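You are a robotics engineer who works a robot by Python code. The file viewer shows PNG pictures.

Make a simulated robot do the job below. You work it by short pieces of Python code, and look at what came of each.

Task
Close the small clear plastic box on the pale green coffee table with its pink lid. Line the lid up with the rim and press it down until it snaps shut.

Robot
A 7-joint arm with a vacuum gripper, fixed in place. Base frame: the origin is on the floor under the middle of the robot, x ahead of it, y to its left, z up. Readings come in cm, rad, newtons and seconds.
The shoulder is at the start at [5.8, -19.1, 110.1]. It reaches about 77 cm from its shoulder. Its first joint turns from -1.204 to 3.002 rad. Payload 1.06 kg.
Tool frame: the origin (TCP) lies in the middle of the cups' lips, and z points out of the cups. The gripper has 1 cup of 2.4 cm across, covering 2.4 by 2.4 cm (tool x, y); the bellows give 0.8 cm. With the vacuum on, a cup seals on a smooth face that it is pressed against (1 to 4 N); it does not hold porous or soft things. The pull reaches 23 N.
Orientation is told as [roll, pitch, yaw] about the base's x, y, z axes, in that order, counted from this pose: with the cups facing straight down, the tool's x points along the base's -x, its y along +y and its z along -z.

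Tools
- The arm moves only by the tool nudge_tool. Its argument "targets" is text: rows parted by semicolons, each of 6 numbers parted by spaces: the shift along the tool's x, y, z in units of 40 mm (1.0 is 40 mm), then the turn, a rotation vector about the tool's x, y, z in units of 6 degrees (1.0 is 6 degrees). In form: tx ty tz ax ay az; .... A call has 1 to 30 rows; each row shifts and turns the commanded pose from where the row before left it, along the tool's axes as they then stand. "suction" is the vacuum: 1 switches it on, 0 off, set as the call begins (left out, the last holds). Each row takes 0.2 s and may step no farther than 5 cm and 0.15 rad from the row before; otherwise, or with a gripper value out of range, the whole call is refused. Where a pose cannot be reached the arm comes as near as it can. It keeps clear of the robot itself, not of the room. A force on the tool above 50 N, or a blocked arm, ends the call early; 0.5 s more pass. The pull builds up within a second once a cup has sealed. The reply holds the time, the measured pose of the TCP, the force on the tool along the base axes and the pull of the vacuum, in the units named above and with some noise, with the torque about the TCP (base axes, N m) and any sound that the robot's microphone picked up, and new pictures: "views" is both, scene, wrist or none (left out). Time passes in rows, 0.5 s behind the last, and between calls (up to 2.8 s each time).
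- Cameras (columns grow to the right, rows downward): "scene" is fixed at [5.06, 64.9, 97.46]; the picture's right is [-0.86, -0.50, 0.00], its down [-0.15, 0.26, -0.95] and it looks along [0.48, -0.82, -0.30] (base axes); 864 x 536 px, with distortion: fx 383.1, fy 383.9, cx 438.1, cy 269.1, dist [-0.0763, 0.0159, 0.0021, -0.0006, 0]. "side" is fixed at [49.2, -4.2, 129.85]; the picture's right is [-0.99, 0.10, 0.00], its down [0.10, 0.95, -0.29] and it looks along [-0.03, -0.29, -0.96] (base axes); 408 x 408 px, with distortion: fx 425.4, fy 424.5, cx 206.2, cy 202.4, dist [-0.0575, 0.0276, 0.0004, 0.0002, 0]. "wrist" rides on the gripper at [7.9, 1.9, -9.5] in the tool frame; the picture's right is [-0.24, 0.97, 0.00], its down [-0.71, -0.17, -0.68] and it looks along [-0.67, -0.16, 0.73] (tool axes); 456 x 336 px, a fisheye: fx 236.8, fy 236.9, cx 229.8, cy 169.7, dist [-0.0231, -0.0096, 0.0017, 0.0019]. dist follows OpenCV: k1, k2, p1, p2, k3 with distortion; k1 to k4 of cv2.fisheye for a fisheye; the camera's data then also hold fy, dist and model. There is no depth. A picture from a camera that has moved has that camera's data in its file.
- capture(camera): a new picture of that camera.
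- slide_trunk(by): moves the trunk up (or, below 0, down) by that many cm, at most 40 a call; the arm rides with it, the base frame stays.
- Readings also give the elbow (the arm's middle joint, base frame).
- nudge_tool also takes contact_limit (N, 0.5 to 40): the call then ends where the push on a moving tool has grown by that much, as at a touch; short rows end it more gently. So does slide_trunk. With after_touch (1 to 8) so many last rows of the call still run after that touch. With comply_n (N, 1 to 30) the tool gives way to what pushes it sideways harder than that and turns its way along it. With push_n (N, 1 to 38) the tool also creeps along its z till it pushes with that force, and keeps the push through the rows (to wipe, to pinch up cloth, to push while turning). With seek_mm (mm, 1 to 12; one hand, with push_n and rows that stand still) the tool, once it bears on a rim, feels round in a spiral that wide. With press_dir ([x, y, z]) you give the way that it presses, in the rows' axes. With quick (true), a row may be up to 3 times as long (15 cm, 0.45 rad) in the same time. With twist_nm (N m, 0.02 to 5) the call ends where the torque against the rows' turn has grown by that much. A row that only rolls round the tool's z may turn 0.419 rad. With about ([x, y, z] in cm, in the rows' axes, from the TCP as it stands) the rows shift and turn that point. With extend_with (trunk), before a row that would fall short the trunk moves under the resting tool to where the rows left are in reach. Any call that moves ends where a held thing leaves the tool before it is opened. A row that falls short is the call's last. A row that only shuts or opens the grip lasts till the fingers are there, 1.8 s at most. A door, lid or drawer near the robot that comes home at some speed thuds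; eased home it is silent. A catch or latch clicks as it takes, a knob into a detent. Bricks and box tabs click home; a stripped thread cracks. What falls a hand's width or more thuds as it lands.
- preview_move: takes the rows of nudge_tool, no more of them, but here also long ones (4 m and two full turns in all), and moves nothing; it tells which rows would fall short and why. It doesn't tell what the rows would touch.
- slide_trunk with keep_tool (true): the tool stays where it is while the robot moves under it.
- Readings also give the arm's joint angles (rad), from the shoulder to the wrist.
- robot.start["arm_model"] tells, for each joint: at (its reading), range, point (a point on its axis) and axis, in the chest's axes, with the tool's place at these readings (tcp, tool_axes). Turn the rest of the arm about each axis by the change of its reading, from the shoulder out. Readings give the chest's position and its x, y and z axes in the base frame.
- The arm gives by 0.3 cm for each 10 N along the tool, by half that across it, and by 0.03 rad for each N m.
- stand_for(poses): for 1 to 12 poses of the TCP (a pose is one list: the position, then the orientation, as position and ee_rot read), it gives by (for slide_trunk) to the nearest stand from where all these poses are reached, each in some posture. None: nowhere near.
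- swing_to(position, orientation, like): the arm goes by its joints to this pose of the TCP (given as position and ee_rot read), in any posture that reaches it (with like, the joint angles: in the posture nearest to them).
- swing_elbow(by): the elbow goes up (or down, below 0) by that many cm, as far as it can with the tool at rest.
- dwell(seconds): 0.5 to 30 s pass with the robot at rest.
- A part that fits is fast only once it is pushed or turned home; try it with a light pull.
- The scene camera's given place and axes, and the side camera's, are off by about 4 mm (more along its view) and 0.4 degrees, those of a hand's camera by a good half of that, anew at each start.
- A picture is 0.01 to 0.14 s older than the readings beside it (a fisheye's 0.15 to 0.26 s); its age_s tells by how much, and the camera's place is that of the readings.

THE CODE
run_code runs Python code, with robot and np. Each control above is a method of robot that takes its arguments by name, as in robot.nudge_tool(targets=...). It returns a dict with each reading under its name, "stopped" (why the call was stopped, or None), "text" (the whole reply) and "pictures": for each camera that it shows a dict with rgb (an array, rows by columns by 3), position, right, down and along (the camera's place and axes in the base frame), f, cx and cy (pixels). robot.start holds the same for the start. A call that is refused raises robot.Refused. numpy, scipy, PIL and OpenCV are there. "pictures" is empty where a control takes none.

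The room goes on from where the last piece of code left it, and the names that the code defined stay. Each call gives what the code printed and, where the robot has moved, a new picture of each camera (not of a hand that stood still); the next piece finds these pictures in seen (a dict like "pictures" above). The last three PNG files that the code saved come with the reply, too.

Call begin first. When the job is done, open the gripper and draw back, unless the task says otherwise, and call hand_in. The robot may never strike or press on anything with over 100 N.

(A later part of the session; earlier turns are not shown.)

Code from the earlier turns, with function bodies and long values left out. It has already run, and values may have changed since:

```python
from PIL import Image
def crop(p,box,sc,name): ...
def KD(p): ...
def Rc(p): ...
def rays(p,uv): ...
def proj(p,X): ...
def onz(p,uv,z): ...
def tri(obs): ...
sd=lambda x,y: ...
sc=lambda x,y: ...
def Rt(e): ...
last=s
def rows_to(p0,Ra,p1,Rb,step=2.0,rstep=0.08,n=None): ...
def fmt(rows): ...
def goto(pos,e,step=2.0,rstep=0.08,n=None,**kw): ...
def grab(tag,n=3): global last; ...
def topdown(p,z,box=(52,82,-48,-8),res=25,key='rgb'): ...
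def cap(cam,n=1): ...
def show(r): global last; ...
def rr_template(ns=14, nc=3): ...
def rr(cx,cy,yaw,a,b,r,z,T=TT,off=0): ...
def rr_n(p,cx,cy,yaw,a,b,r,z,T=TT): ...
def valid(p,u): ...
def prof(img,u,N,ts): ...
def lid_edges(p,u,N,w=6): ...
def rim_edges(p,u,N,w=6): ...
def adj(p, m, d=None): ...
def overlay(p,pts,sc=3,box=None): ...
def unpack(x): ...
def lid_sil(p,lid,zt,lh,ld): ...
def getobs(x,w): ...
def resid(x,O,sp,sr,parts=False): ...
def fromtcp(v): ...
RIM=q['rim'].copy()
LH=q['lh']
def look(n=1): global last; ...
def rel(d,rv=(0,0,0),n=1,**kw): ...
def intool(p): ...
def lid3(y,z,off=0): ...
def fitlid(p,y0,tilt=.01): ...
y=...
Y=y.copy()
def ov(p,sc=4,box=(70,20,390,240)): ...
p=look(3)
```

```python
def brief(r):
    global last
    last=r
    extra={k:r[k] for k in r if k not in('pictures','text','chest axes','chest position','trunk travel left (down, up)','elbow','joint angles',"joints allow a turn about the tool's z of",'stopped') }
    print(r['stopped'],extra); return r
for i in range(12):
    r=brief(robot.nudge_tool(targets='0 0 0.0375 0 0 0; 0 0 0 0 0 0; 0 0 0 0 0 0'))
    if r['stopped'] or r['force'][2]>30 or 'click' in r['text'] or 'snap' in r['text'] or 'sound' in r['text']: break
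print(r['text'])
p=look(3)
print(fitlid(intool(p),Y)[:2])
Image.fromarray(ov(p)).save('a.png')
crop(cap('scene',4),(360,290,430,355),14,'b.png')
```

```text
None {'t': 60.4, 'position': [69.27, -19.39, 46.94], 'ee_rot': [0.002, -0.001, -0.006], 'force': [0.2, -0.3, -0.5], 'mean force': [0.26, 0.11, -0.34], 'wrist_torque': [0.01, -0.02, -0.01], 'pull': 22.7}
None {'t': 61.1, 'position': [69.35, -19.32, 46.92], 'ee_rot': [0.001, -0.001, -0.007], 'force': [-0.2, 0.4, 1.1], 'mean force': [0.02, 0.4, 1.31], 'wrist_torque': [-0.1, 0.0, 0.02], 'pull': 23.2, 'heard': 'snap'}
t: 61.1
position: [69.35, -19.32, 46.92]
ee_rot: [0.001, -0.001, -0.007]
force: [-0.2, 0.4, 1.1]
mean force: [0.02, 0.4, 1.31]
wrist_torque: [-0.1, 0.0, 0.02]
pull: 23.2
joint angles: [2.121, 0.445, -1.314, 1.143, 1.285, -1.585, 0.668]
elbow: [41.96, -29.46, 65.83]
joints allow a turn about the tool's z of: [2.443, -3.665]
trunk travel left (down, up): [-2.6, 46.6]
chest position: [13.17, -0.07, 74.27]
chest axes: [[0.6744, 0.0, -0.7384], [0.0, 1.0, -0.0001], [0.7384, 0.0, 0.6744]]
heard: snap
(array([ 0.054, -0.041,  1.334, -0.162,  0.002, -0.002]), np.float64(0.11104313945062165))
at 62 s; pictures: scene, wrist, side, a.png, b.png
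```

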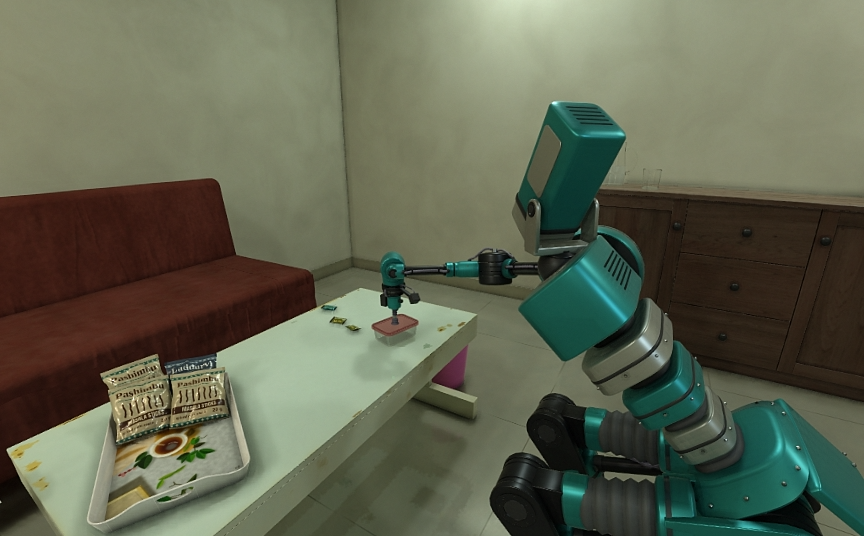

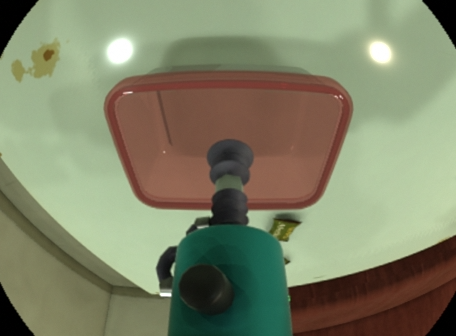

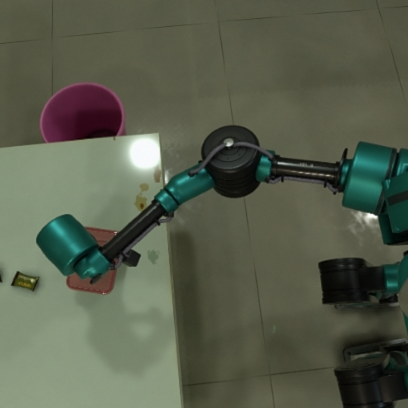

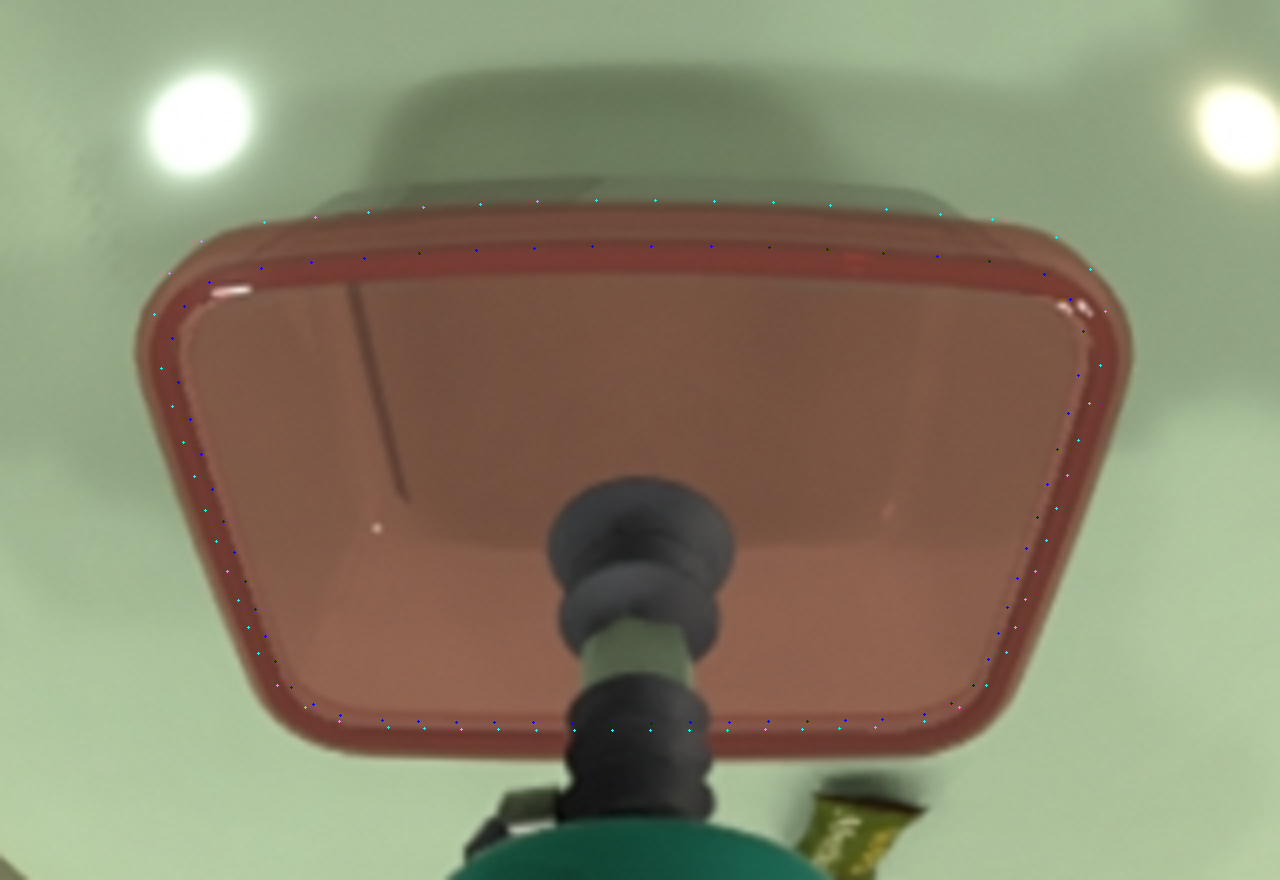

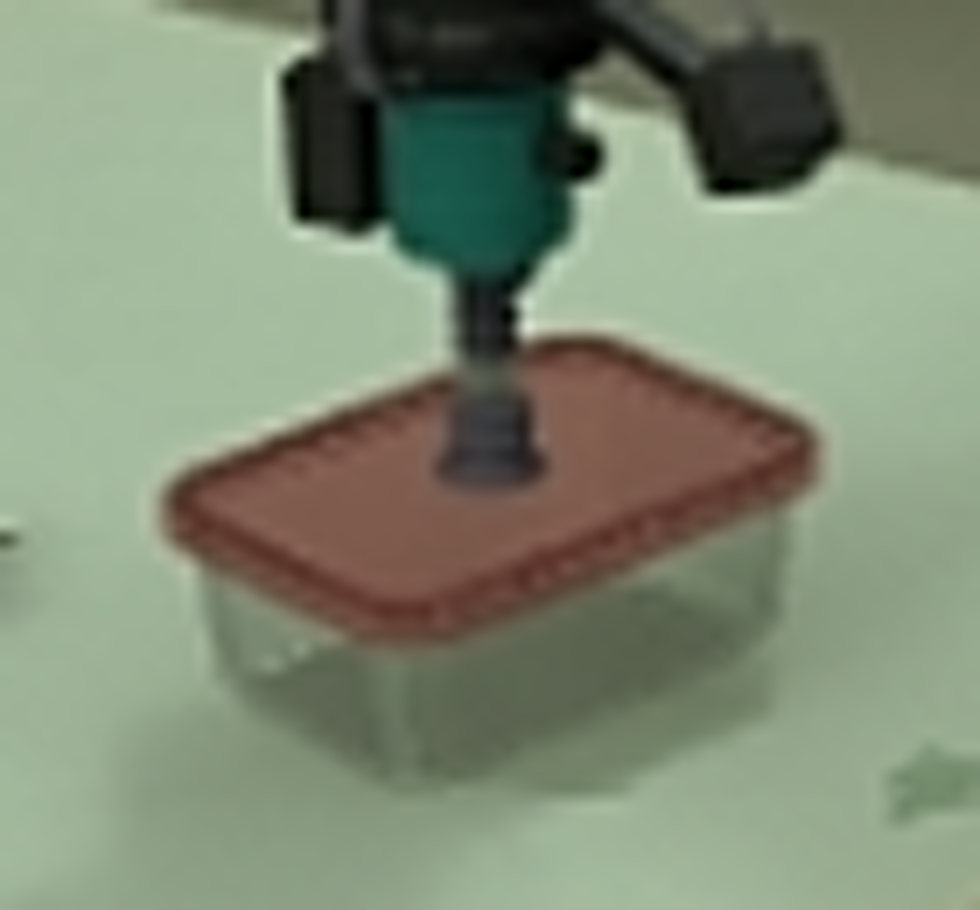

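```python
for i in range(12):
    r=brief(robot.nudge_tool(targets='0 0 0.0375 0 0 0; 0 0 0 0 0 0; 0 0 0 0 0 0'))
    if r['stopped'] or r['force'][2]>23: break
p=look(3)
print(fitlid(intool(p),Y)[:2])
Image.fromarray(ov(p)).save('a.png')
crop(cap('scene',4),(360,290,430,355),14,'b.png')
```

```text
None {'t': 62.3, 'position': [69.36, -19.25, 46.87], 'ee_rot': [-0.004, -0.003, -0.005], 'force': [-0.1, 1.4, 3.3], 'mean force': [-0.33, 0.55, 3.7], 'wrist_torque': [-0.11, 0.0, 0.0], 'pull': 23.1}
None {'t': 63.1, 'position': [69.37, -19.26, 46.83], 'ee_rot': [-0.004, -0.003, -0.005], 'force': [-1.1, 0.0, 4.6], 'mean force': [-0.4, 0.34, 3.89], 'wrist_torque': [-0.1, -0.01, 0.02], 'pull': 22.9}
None {'t': 63.8, 'position': [69.36, -19.28, 46.75], 'ee_rot': [-0.001, -0.002, -0.007], 'force': [-0.7, -0.4, 4.9], 'mean force': [-1.19, 0.29, 5.57], 'wrist_torque': [-0.05, 0.01, -0.02], 'pull': 22.9}
None {'t': 64.5, 'position': [69.26, -19.4, 46.64], 'ee_rot': [-0.001, -0.002, -0.007], 'force': [-1.9, 0.5, 7.1], 'mean force': [-0.85, 0.39, 7.05], 'wrist_torque': [-0.12, 0.0, 0.0], 'pull': 22.3}
None {'t': 65.2, 'position': [69.33, -19.33, 46.52], 'ee_rot': [-0.001, -0.004, -0.007], 'force': [-1.4, 1.1, 8.1], 'mean force': [-2.07, 0.22, 8.6], 'wrist_torque': [-0.12, 0.04, 0.01], 'pull': 23.3}
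None {'t': 65.9, 'position': [69.35, -19.32, 46.54], 'ee_rot': [-0.001, -0.004, -0.007], 'force': [-1.7, 0.1, 9.8], 'mean force': [-1.74, 0.36, 10.26], 'wrist_torque': [-0.11, 0.01, 0.0], 'pull': 22.5}
None {'t': 66.6, 'position': [69.52, -19.4, 46.43], 'ee_rot': [-0.001, -0.004, -0.007], 'force': [-2.7, 0.6, 11.9], 'mean force': [-2.96, 0.5, 11.89], 'wrist_torque': [-0.09, 0.05, 0.01], 'pull': 22.5}
None {'t': 67.3, 'position': [69.48, -19.37, 46.49], 'ee_rot': [-0.001, -0.005, -0.005], 'force': [-0.4, 0.1, 13.3], 'mean force': [0.24, 1.09, 13.31], 'wrist_torque': [-0.13, 0.02, -0.01], 'pull': 23.5}
None {'t': 68.0, 'position': [69.37, -19.33, 46.46], 'ee_rot': [0.0, -0.005, -0.005], 'force': [-0.3, 0.5, 13.4], 'mean force': [-0.44, 0.89, 13.09], 'wrist_torque': [-0.13, 0.02, -0.03], 'pull': 23.0}
None {'t': 68.7, 'position': [69.46, -19.4, 46.11], 'ee_rot': [0.0, -0.008, -0.006], 'force': [1.3, -0.5, 14.6], 'mean force': [1.17, -1.11, 14.84], 'wrist_torque': [-0.09, 0.03, 0.0], 'pull': 23.1}
None {'t': 69.4, 'position': [69.37, -19.39, 46.11], 'ee_rot': [-0.001, -0.007, -0.007], 'force': [-3.1, -0.6, 14.6], 'mean force': [-3.97, -0.7, 15.88], 'wrist_torque': [-0.15, 0.06, -0.05], 'pull': 23.4}
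None {'t': 70.1, 'position': [69.39, -19.5, 46.0], 'ee_rot': [0.001, -0.007, -0.007], 'force': [0.5, -2.8, 18.1], 'mean force': [0.46, -1.5, 18.03], 'wrist_torque': [-0.08, 0.05, 0.01], 'pull': 23.0}
(array([ 0.039, -0.058,  1.336,  0.682,  0.004,  0.003]), np.float64(0.12233992948382454))
at 71 s; pictures: scene, wrist, side, a.png, b.png
```

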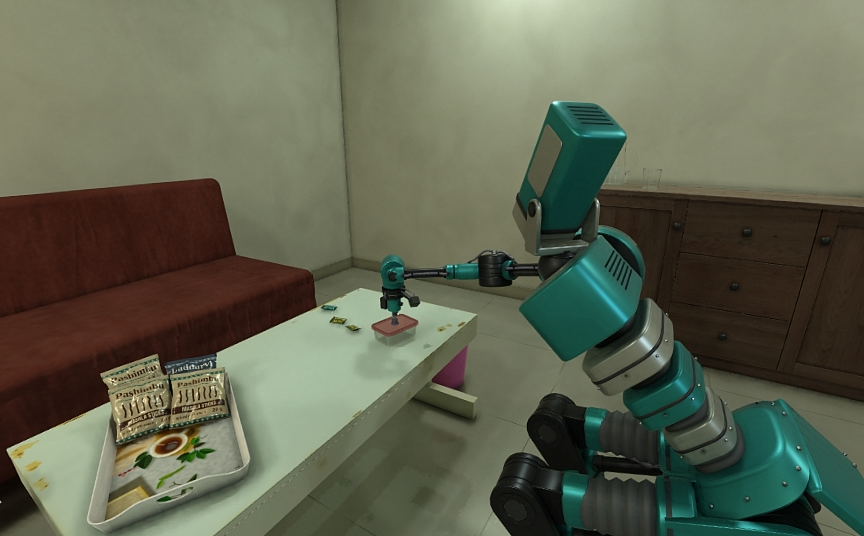

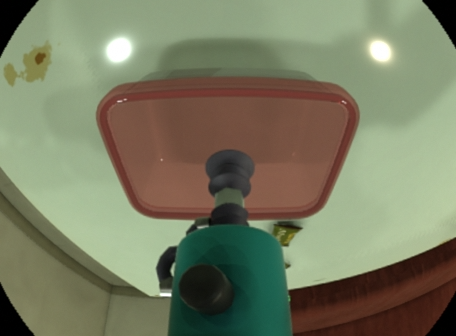

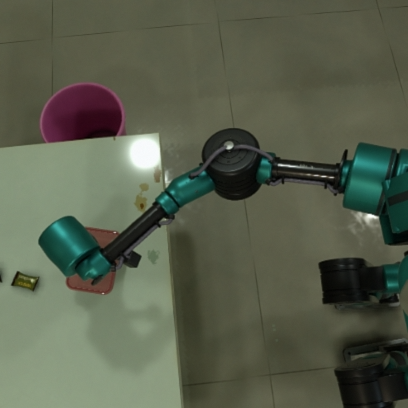

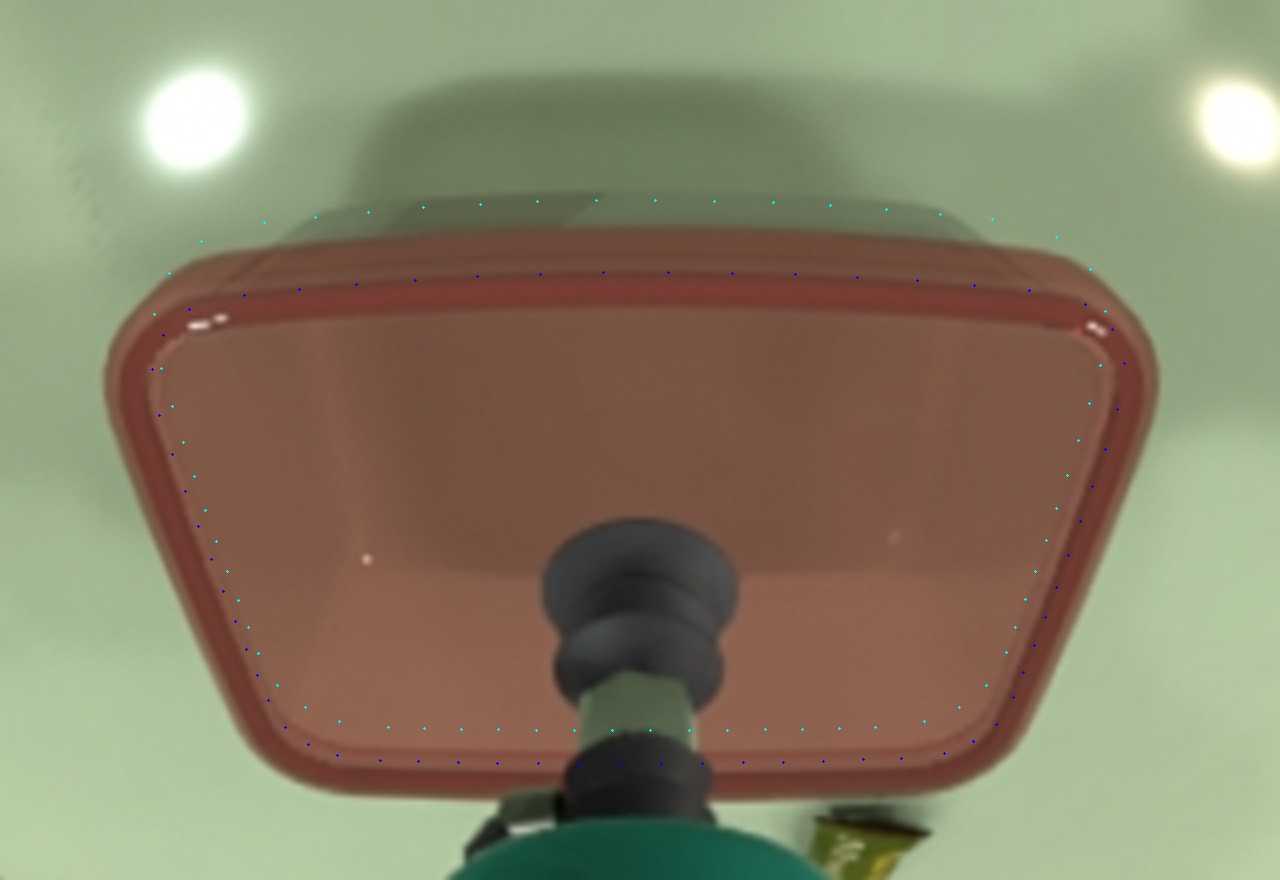

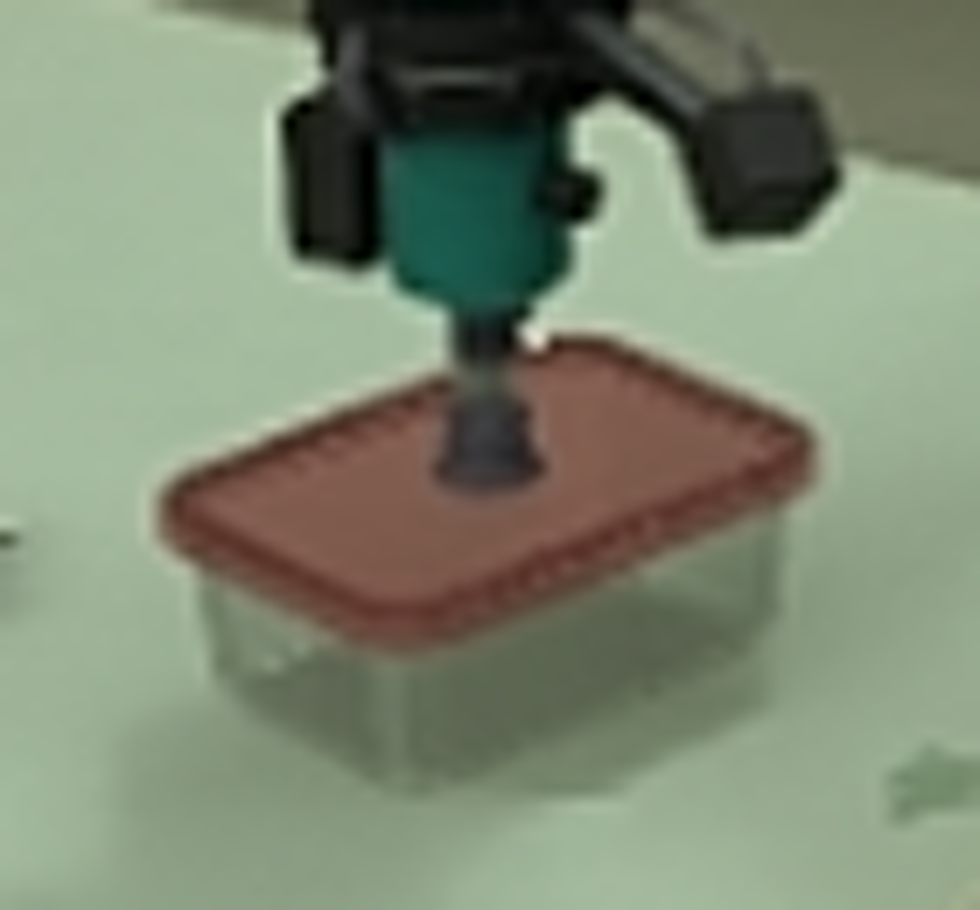

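```python
for i in range(6):
    r=brief(robot.nudge_tool(targets='0 0 0.0375 0 0 0; 0 0 0 0 0 0; 0 0 0 0 0 0'))
    if r['stopped'] or r['force'][2]>26: break
n=i+1
p=look(2); yy_=fitlid(intool(p),[0.04,-.05,1.336,.7,0,0])[0]; print(yy_,'lid z',p['tcp'][2]+yy_[3])
up=(12+n)*.15
brief(robot.nudge_tool(targets=fmt([[0,0,-up/4/12,0,0,0]]*12+[[0]*6]*3)))
pa=look(2); sa=cap('scene',4)
brief(robot.nudge_tool(targets=fmt([[0,0,-.1/4,0,0,0]]*8+[[0]*6]*3)))
pb=look(2); sb=cap('scene',4)
crop(np.vstack([pa['rgb'][20:230,70:390],pb['rgb'][20:230,70:390]]),(0,0,320,420),3,'a.png')
crop(np.hstack([sa['rgb'][295:355,360:430],sb['rgb'][295:355,360:430]]),(0,0,140,60),11,'b.png')
```

```text
None {'t': 71.3, 'position': [69.4, -19.49, 45.99], 'ee_rot': [-0.001, -0.008, -0.005], 'force': [-2.5, -0.5, 20.2], 'mean force': [-2.21, -0.12, 20.09], 'wrist_torque': [-0.14, 0.07, -0.04], 'pull': 23.1}
None {'t': 72.0, 'position': [69.42, -19.49, 45.98], 'ee_rot': [-0.001, -0.008, -0.005], 'force': [-2.1, 0.5, 22.0], 'mean force': [-3.18, -0.37, 21.82], 'wrist_torque': [-0.11, 0.07, 0.0], 'pull': 22.8}
None {'t': 72.7, 'position': [69.44, -19.49, 45.98], 'ee_rot': [0.0, -0.01, -0.005], 'force': [-2.5, 0.8, 23.5], 'mean force': [-2.74, -0.37, 24.1], 'wrist_torque': [-0.13, 0.07, -0.02], 'pull': 22.7}
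None {'t': 73.4, 'position': [69.44, -19.48, 45.97], 'ee_rot': [0.0, -0.012, -0.005], 'force': [0.5, -1.3, 27.0], 'mean force': [0.86, -1.01, 27.21], 'wrist_torque': [-0.11, 0.09, 0.0], 'pull': 22.8}
[ 0.035 -0.068  1.336  0.704  0.007  0.003] lid z 46.67388669320677
None {'t': 77.0, 'position': [69.31, -19.49, 46.71], 'ee_rot': [0.0, -0.001, -0.005], 'force': [-0.6, -0.5, -0.2], 'mean force': [0.04, 0.33, -0.62], 'wrist_torque': [0.0, -0.02, -0.01], 'pull': 22.8}
None {'t': 79.8, 'position': [69.33, -19.37, 47.72], 'ee_rot': [0.0, -0.001, -0.005], 'force': [0.2, -0.5, -0.5], 'mean force': [0.0, 0.3, -0.43], 'wrist_torque': [0.02, -0.01, 0.01], 'pull': 22.9}
at 80 s; pictures: scene, wrist, side, a.png, b.png
```

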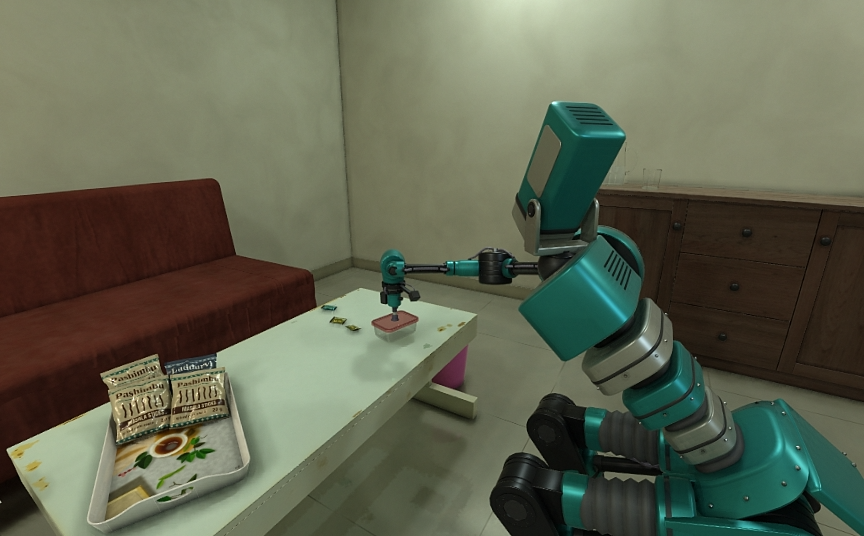

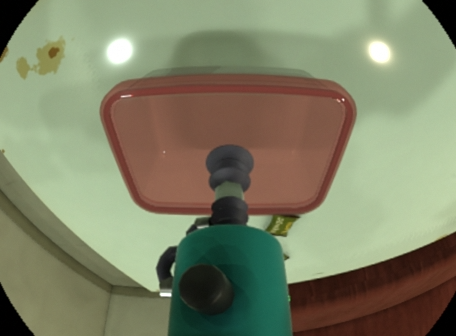

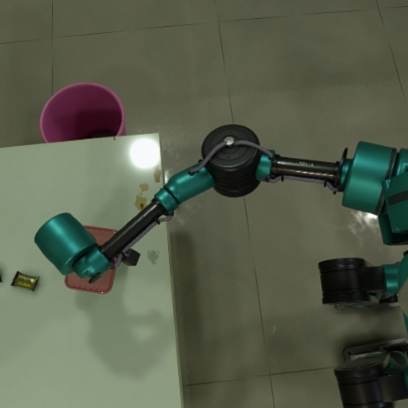

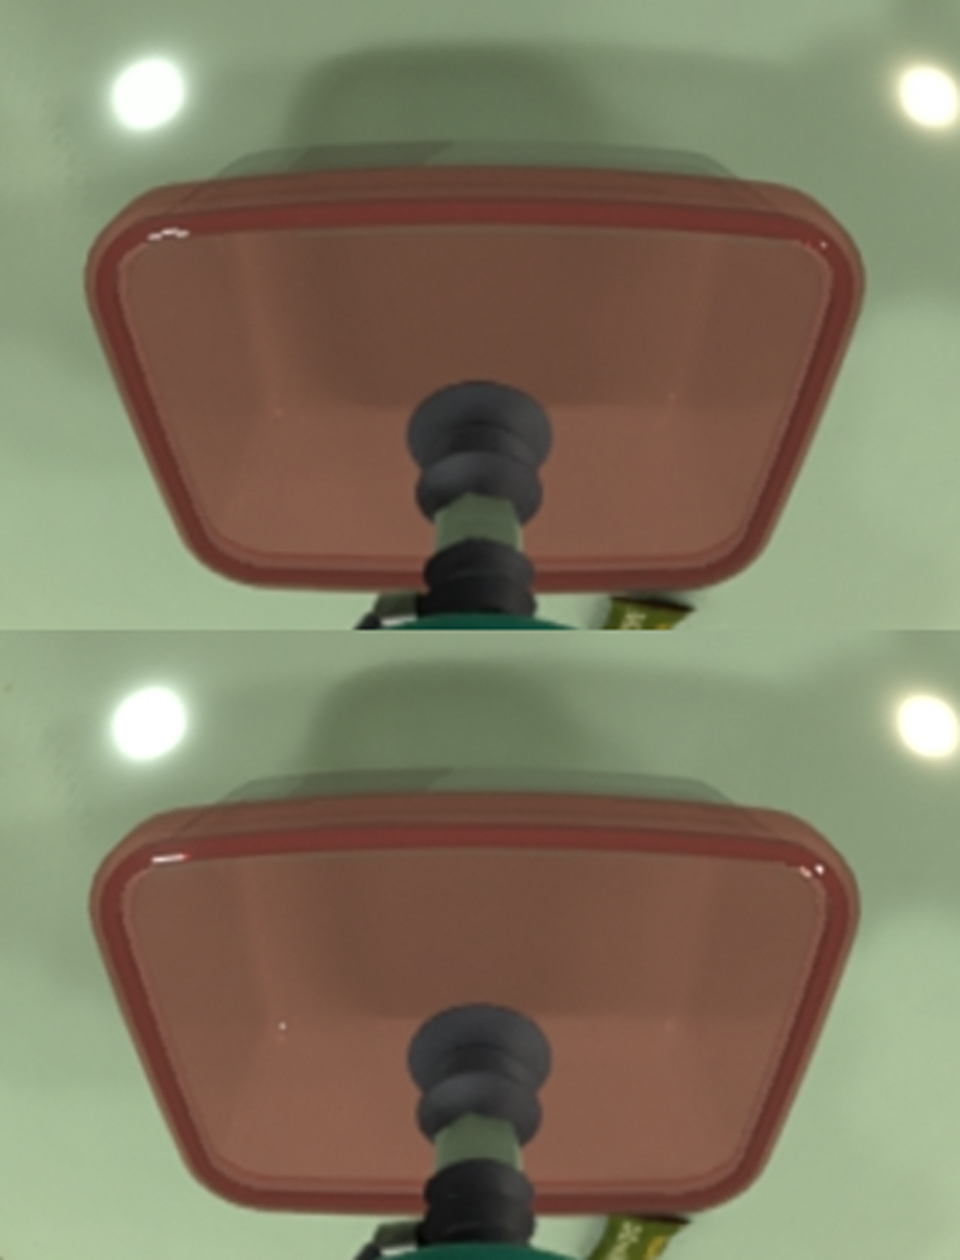

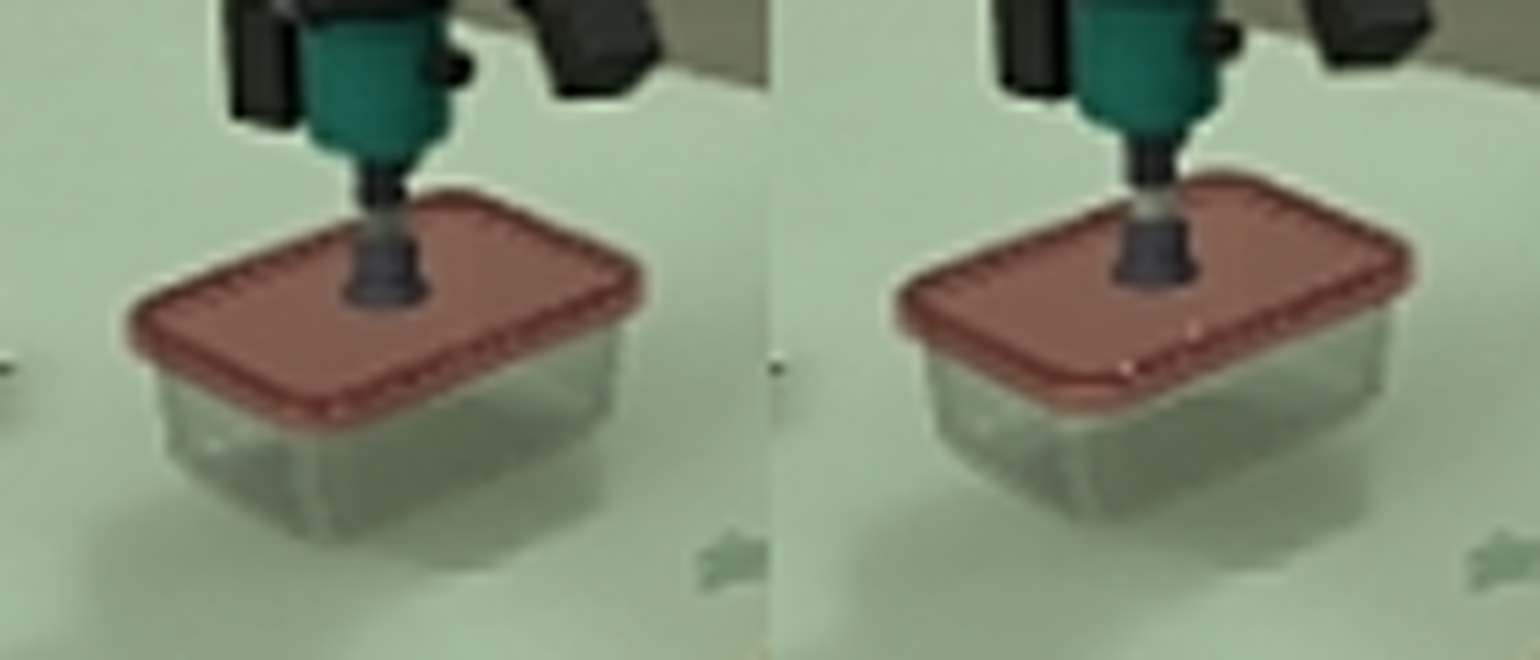

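```python
rel([-2.0,-0.2,0],n=8)
rel([0,0,-1.6],n=16,contact_limit=3)
for i in range(8):
    r=brief(robot.nudge_tool(targets='0 0 0.0375 0 0 0; 0 0 0 0 0 0; 0 0 0 0 0 0'))
    if r['stopped'] or r['mean force'][2]>4: break
p=look(2); yy_=fitlid(intool(p),[0.04,-.05,1.336,.3,0,0])[0]; print(yy_,'lid z',p['tcp'][2]+yy_[3])
```

```text
{'stopped': None, 't': 82.4, 'position': [67.29, -19.54, 47.77], 'ee_rot': [0.0, 0.0, -0.005], 'force': [0.2, 0.1, -0.2], 'wrist_torque': [-0.01, 0.02, 0.02], 'pull': 23.1, 'joint angles': [2.091, 0.527, -1.274, 1.314, 1.278, -1.628, 0.744], "joints allow a turn about the tool's z of": [2.269, -3.665]}
{'stopped': "stopped in row 14: the force on the tool changed by as much as was asked; the commanded pose now lies on the row's line, as far along as the tool got", 't': 85.7, 'position': [67.29, -19.58, 46.65], 'ee_rot': [-0.001, -0.001, -0.005], 'force': [0.2, 0.0, 1.5], 'wrist_torque': [-0.01, 0.01, 0.02], 'pull': 23.2, 'joint angles': [2.073, 0.52, -1.278, 1.304, 1.264, -1.611, 0.74], "joints allow a turn about the tool's z of": [3.142, -3.665], 'stopped in row 14': "the force on the tool changed by as much as was asked; the commanded pose now lies on the row's line, as far along as the tool got"}
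None {'t': 86.3, 'position': [67.29, -19.58, 46.63], 'ee_rot': [-0.001, -0.001, -0.005], 'force': [-1.3, 0.0, 3.8], 'mean force': [-0.71, -0.13, 3.69], 'wrist_torque': [-0.03, -0.03, 0.03], 'pull': 23.2}
None {'t': 87.0, 'position': [67.3, -19.58, 46.6], 'ee_rot': [-0.001, -0.003, -0.005], 'force': [0.2, 0.6, 5.6], 'mean force': [-1.1, -0.85, 5.4], 'wrist_torque': [-0.06, 0.04, -0.05], 'pull': 22.9}
[ 0.039 -0.075  1.336  0.132  0.001  0.   ] lid z 46.5617777914436
at 88 s; pictures: scene, wrist, side
```

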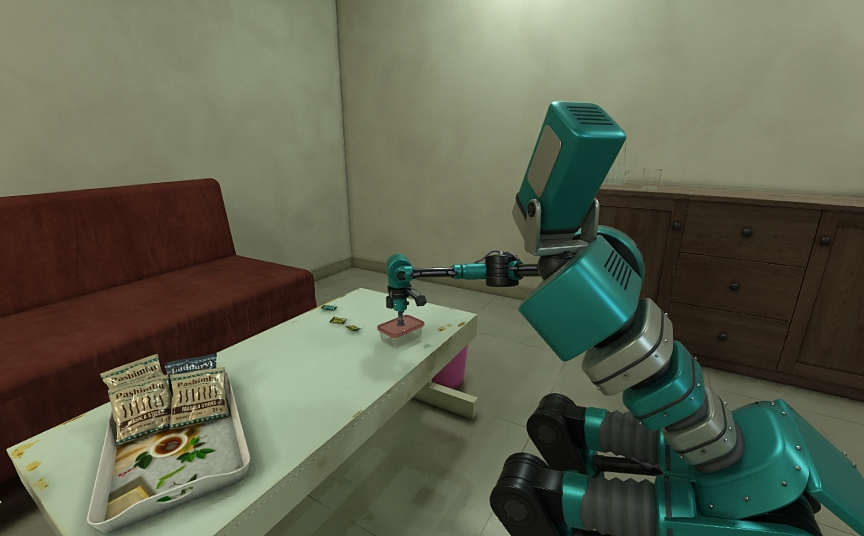

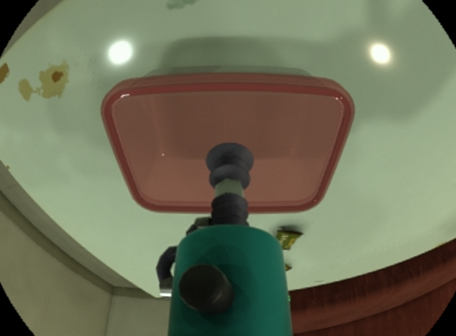

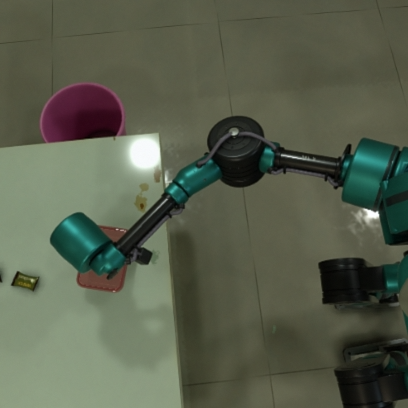

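```python
brief(robot.nudge_tool(targets=fmt([[0]*6]*5),suction=0))
brief(robot.dwell(seconds=1))
rel([0,0,1.5],n=8)
rel([0,0,5],n=5)
p1=look(2)
goto([58,-27,55],[0,0,0],step=1.5)
p2=look(2)
ims=[]
for p in(p1,p2):
    y,res,e=fitlid(p,[67.33,-19.65,1.331,46.65,0,0],tilt=.05); print(y,res)
    ims.append(overlay(p,[(proj(p,lid3(y,-LH+.1)),(0,255,255))],3,(90,10,420,220)))
Image.fromarray(np.vstack(ims)).save('a.png')
crop(cap('scene',4),(365,295,435,360),14,'b.png')
```

```text
None {'t': 88.9, 'position': [67.34, -19.56, 46.35], 'ee_rot': [-0.001, -0.003, -0.005], 'force': [0.0, -0.1, 3.7], 'mean force': [-0.39, 0.12, 3.84], 'wrist_torque': [0.02, 0.01, -0.03], 'pull': 0.1}
None {'t': 89.9, 'position': [67.35, -19.56, 46.35], 'ee_rot': [-0.001, -0.003, -0.005], 'force': [-0.2, -0.7, 3.3], 'mean force': [-0.5, -0.1, 3.56], 'wrist_torque': [0.03, 0.01, 0.0], 'pull': 0.0}
{'stopped': None, 't': 92.0, 'position': [67.37, -19.64, 47.88], 'ee_rot': [0.002, -0.004, -0.007], 'force': [-0.2, -0.3, 0.2], 'wrist_torque': [0.04, -0.02, 0.02], 'pull': 0.1, 'joint angles': [2.087, 0.527, -1.264, 1.319, 1.271, -1.637, 0.745], "joints allow a turn about the tool's z of": [3.142, -3.665]}
{'stopped': None, 't': 93.4, 'position': [67.2, -19.68, 52.7], 'ee_rot': [0.001, -0.005, -0.004], 'force': [0.2, 0.4, -0.1], 'wrist_torque': [0.01, -0.01, 0.01], 'pull': 0.0, 'joint angles': [2.155, 0.538, -1.218, 1.356, 1.311, -1.738, 0.764], "joints allow a turn about the tool's z of": [2.269, -3.665]}
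{'stopped': None, 't': 95.9, 'position': [58.12, -26.92, 55.21], 'ee_rot': [0.002, 0.004, 0.003], 'force': [0.1, 0.2, 0.4], 'wrist_torque': [0.03, 0.01, -0.02], 'pull': 0.2, 'joint angles': [2.072, 0.937, -1.121, 1.857, 1.438, -1.798, 0.86], "joints allow a turn about the tool's z of": [2.094, -3.84]}
[ 67.341 -19.686   1.331  46.661   0.011  -0.001] 0.07508665019543623
[ 67.257 -19.768   1.332  46.585  -0.003  -0.003] 0.0961860968549057
at 96 s; pictures: scene, wrist, side, a.png, b.png
```

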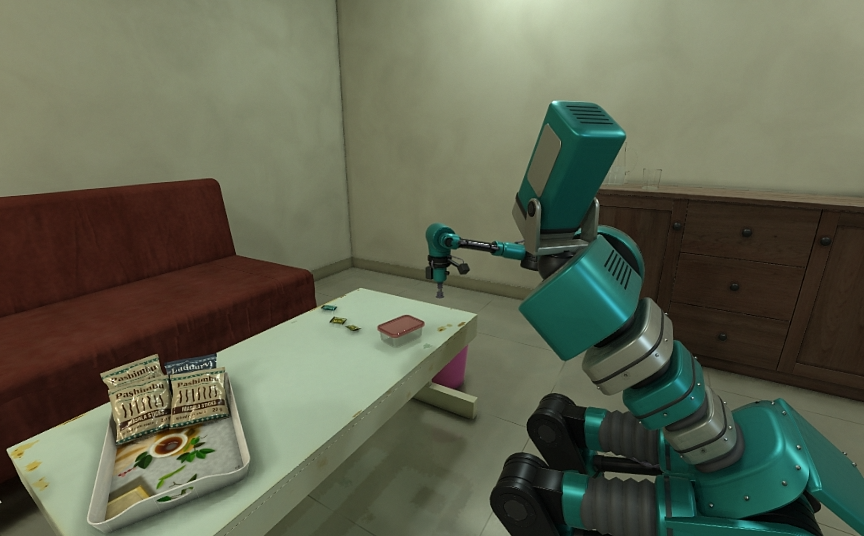

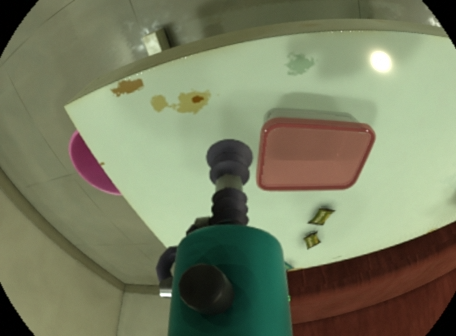

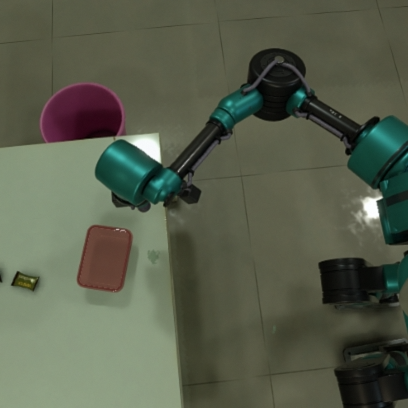

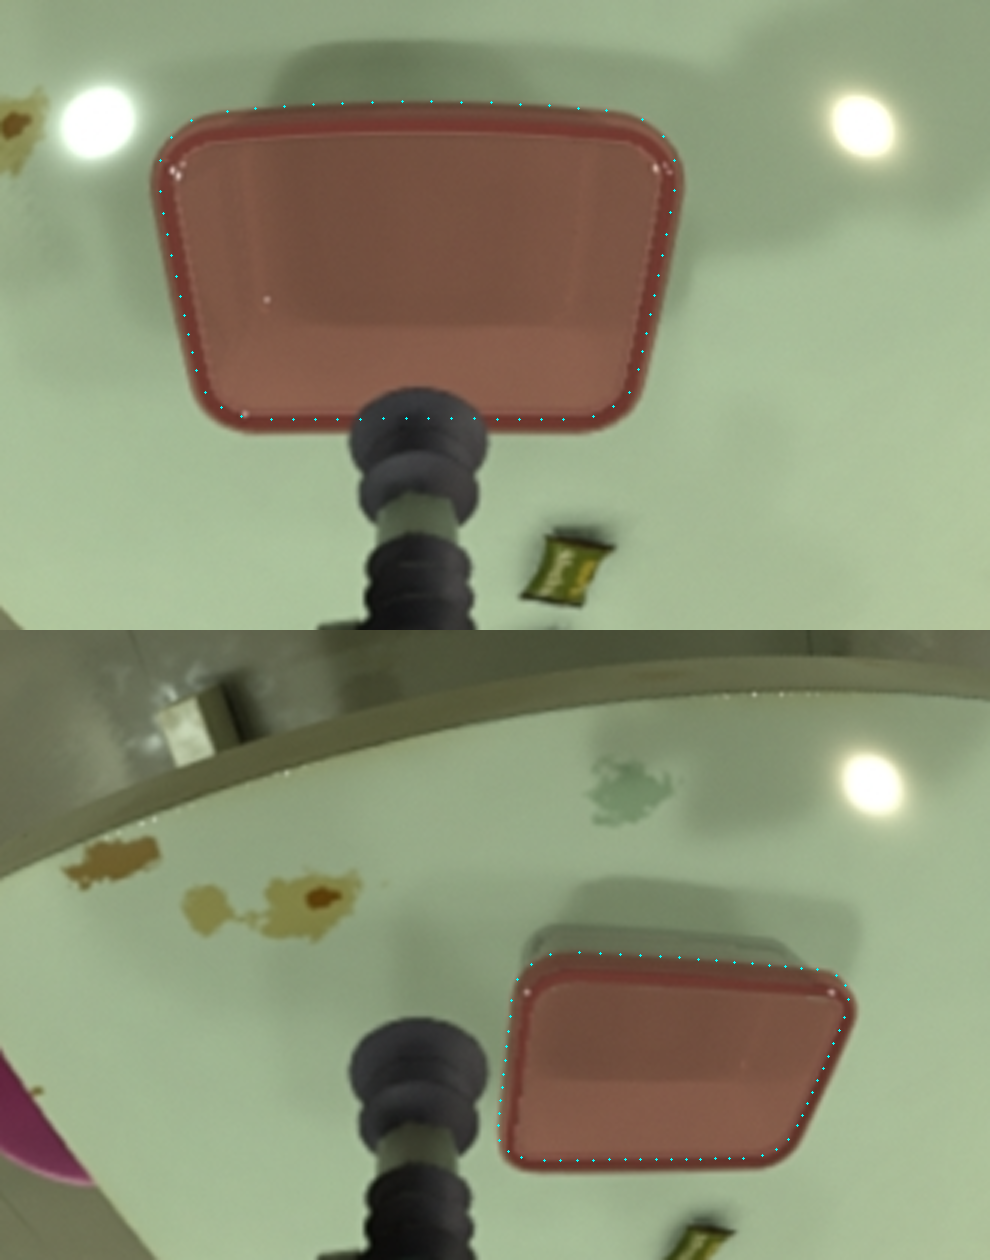

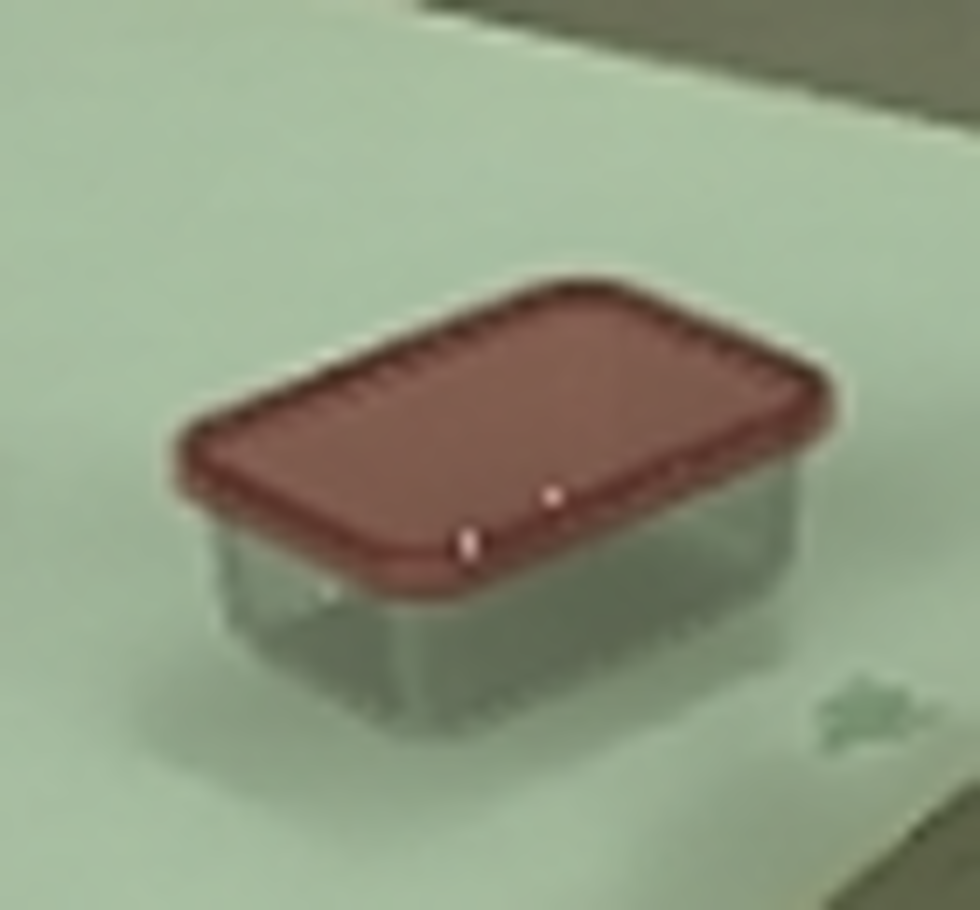

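```python
goto([50,-30,61],[0,0,0],step=1.5)
brief(robot.dwell(seconds=1))
```

```text
{'stopped': None, 't': 98.2, 'position': [50.15, -29.9, 61.08], 'ee_rot': [-0.005, -0.008, 0.003], 'force': [0.0, -0.1, 0.3], 'wrist_torque': [0.03, -0.03, 0.0], 'pull': 0.1, 'joint angles': [2.101, 1.197, -0.983, 2.178, 1.649, -1.885, 0.958], "joints allow a turn about the tool's z of": [1.92, -3.84]}
None {'t': 99.2, 'position': [50.18, -29.88, 61.05], 'ee_rot': [-0.004, -0.006, 0.0], 'force': [0.1, -0.5, -0.2], 'mean force': [0.05, 0.06, 0.16], 'wrist_torque': [0.0, -0.03, 0.02], 'pull': 0.0}
at 99 s; pictures: scene, wrist, side
```

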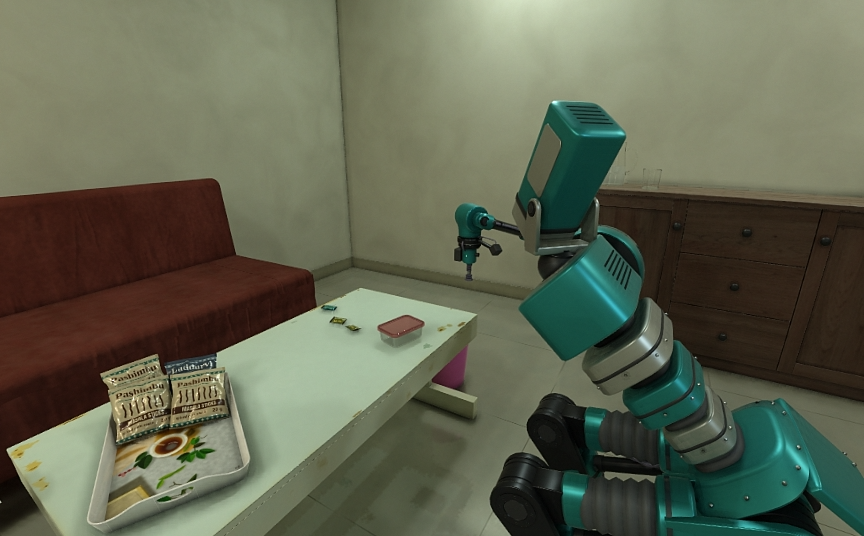

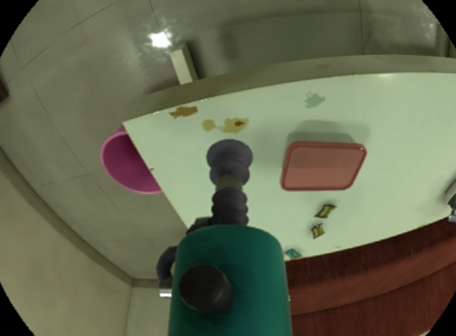

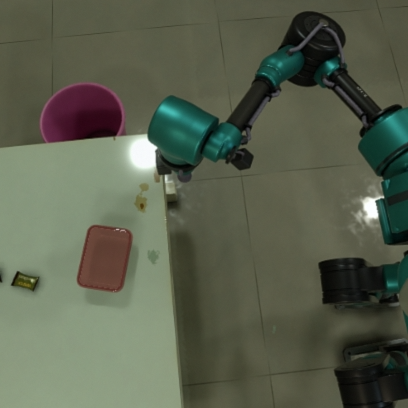

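Request:
hand_in()

```text
Handed in.
```

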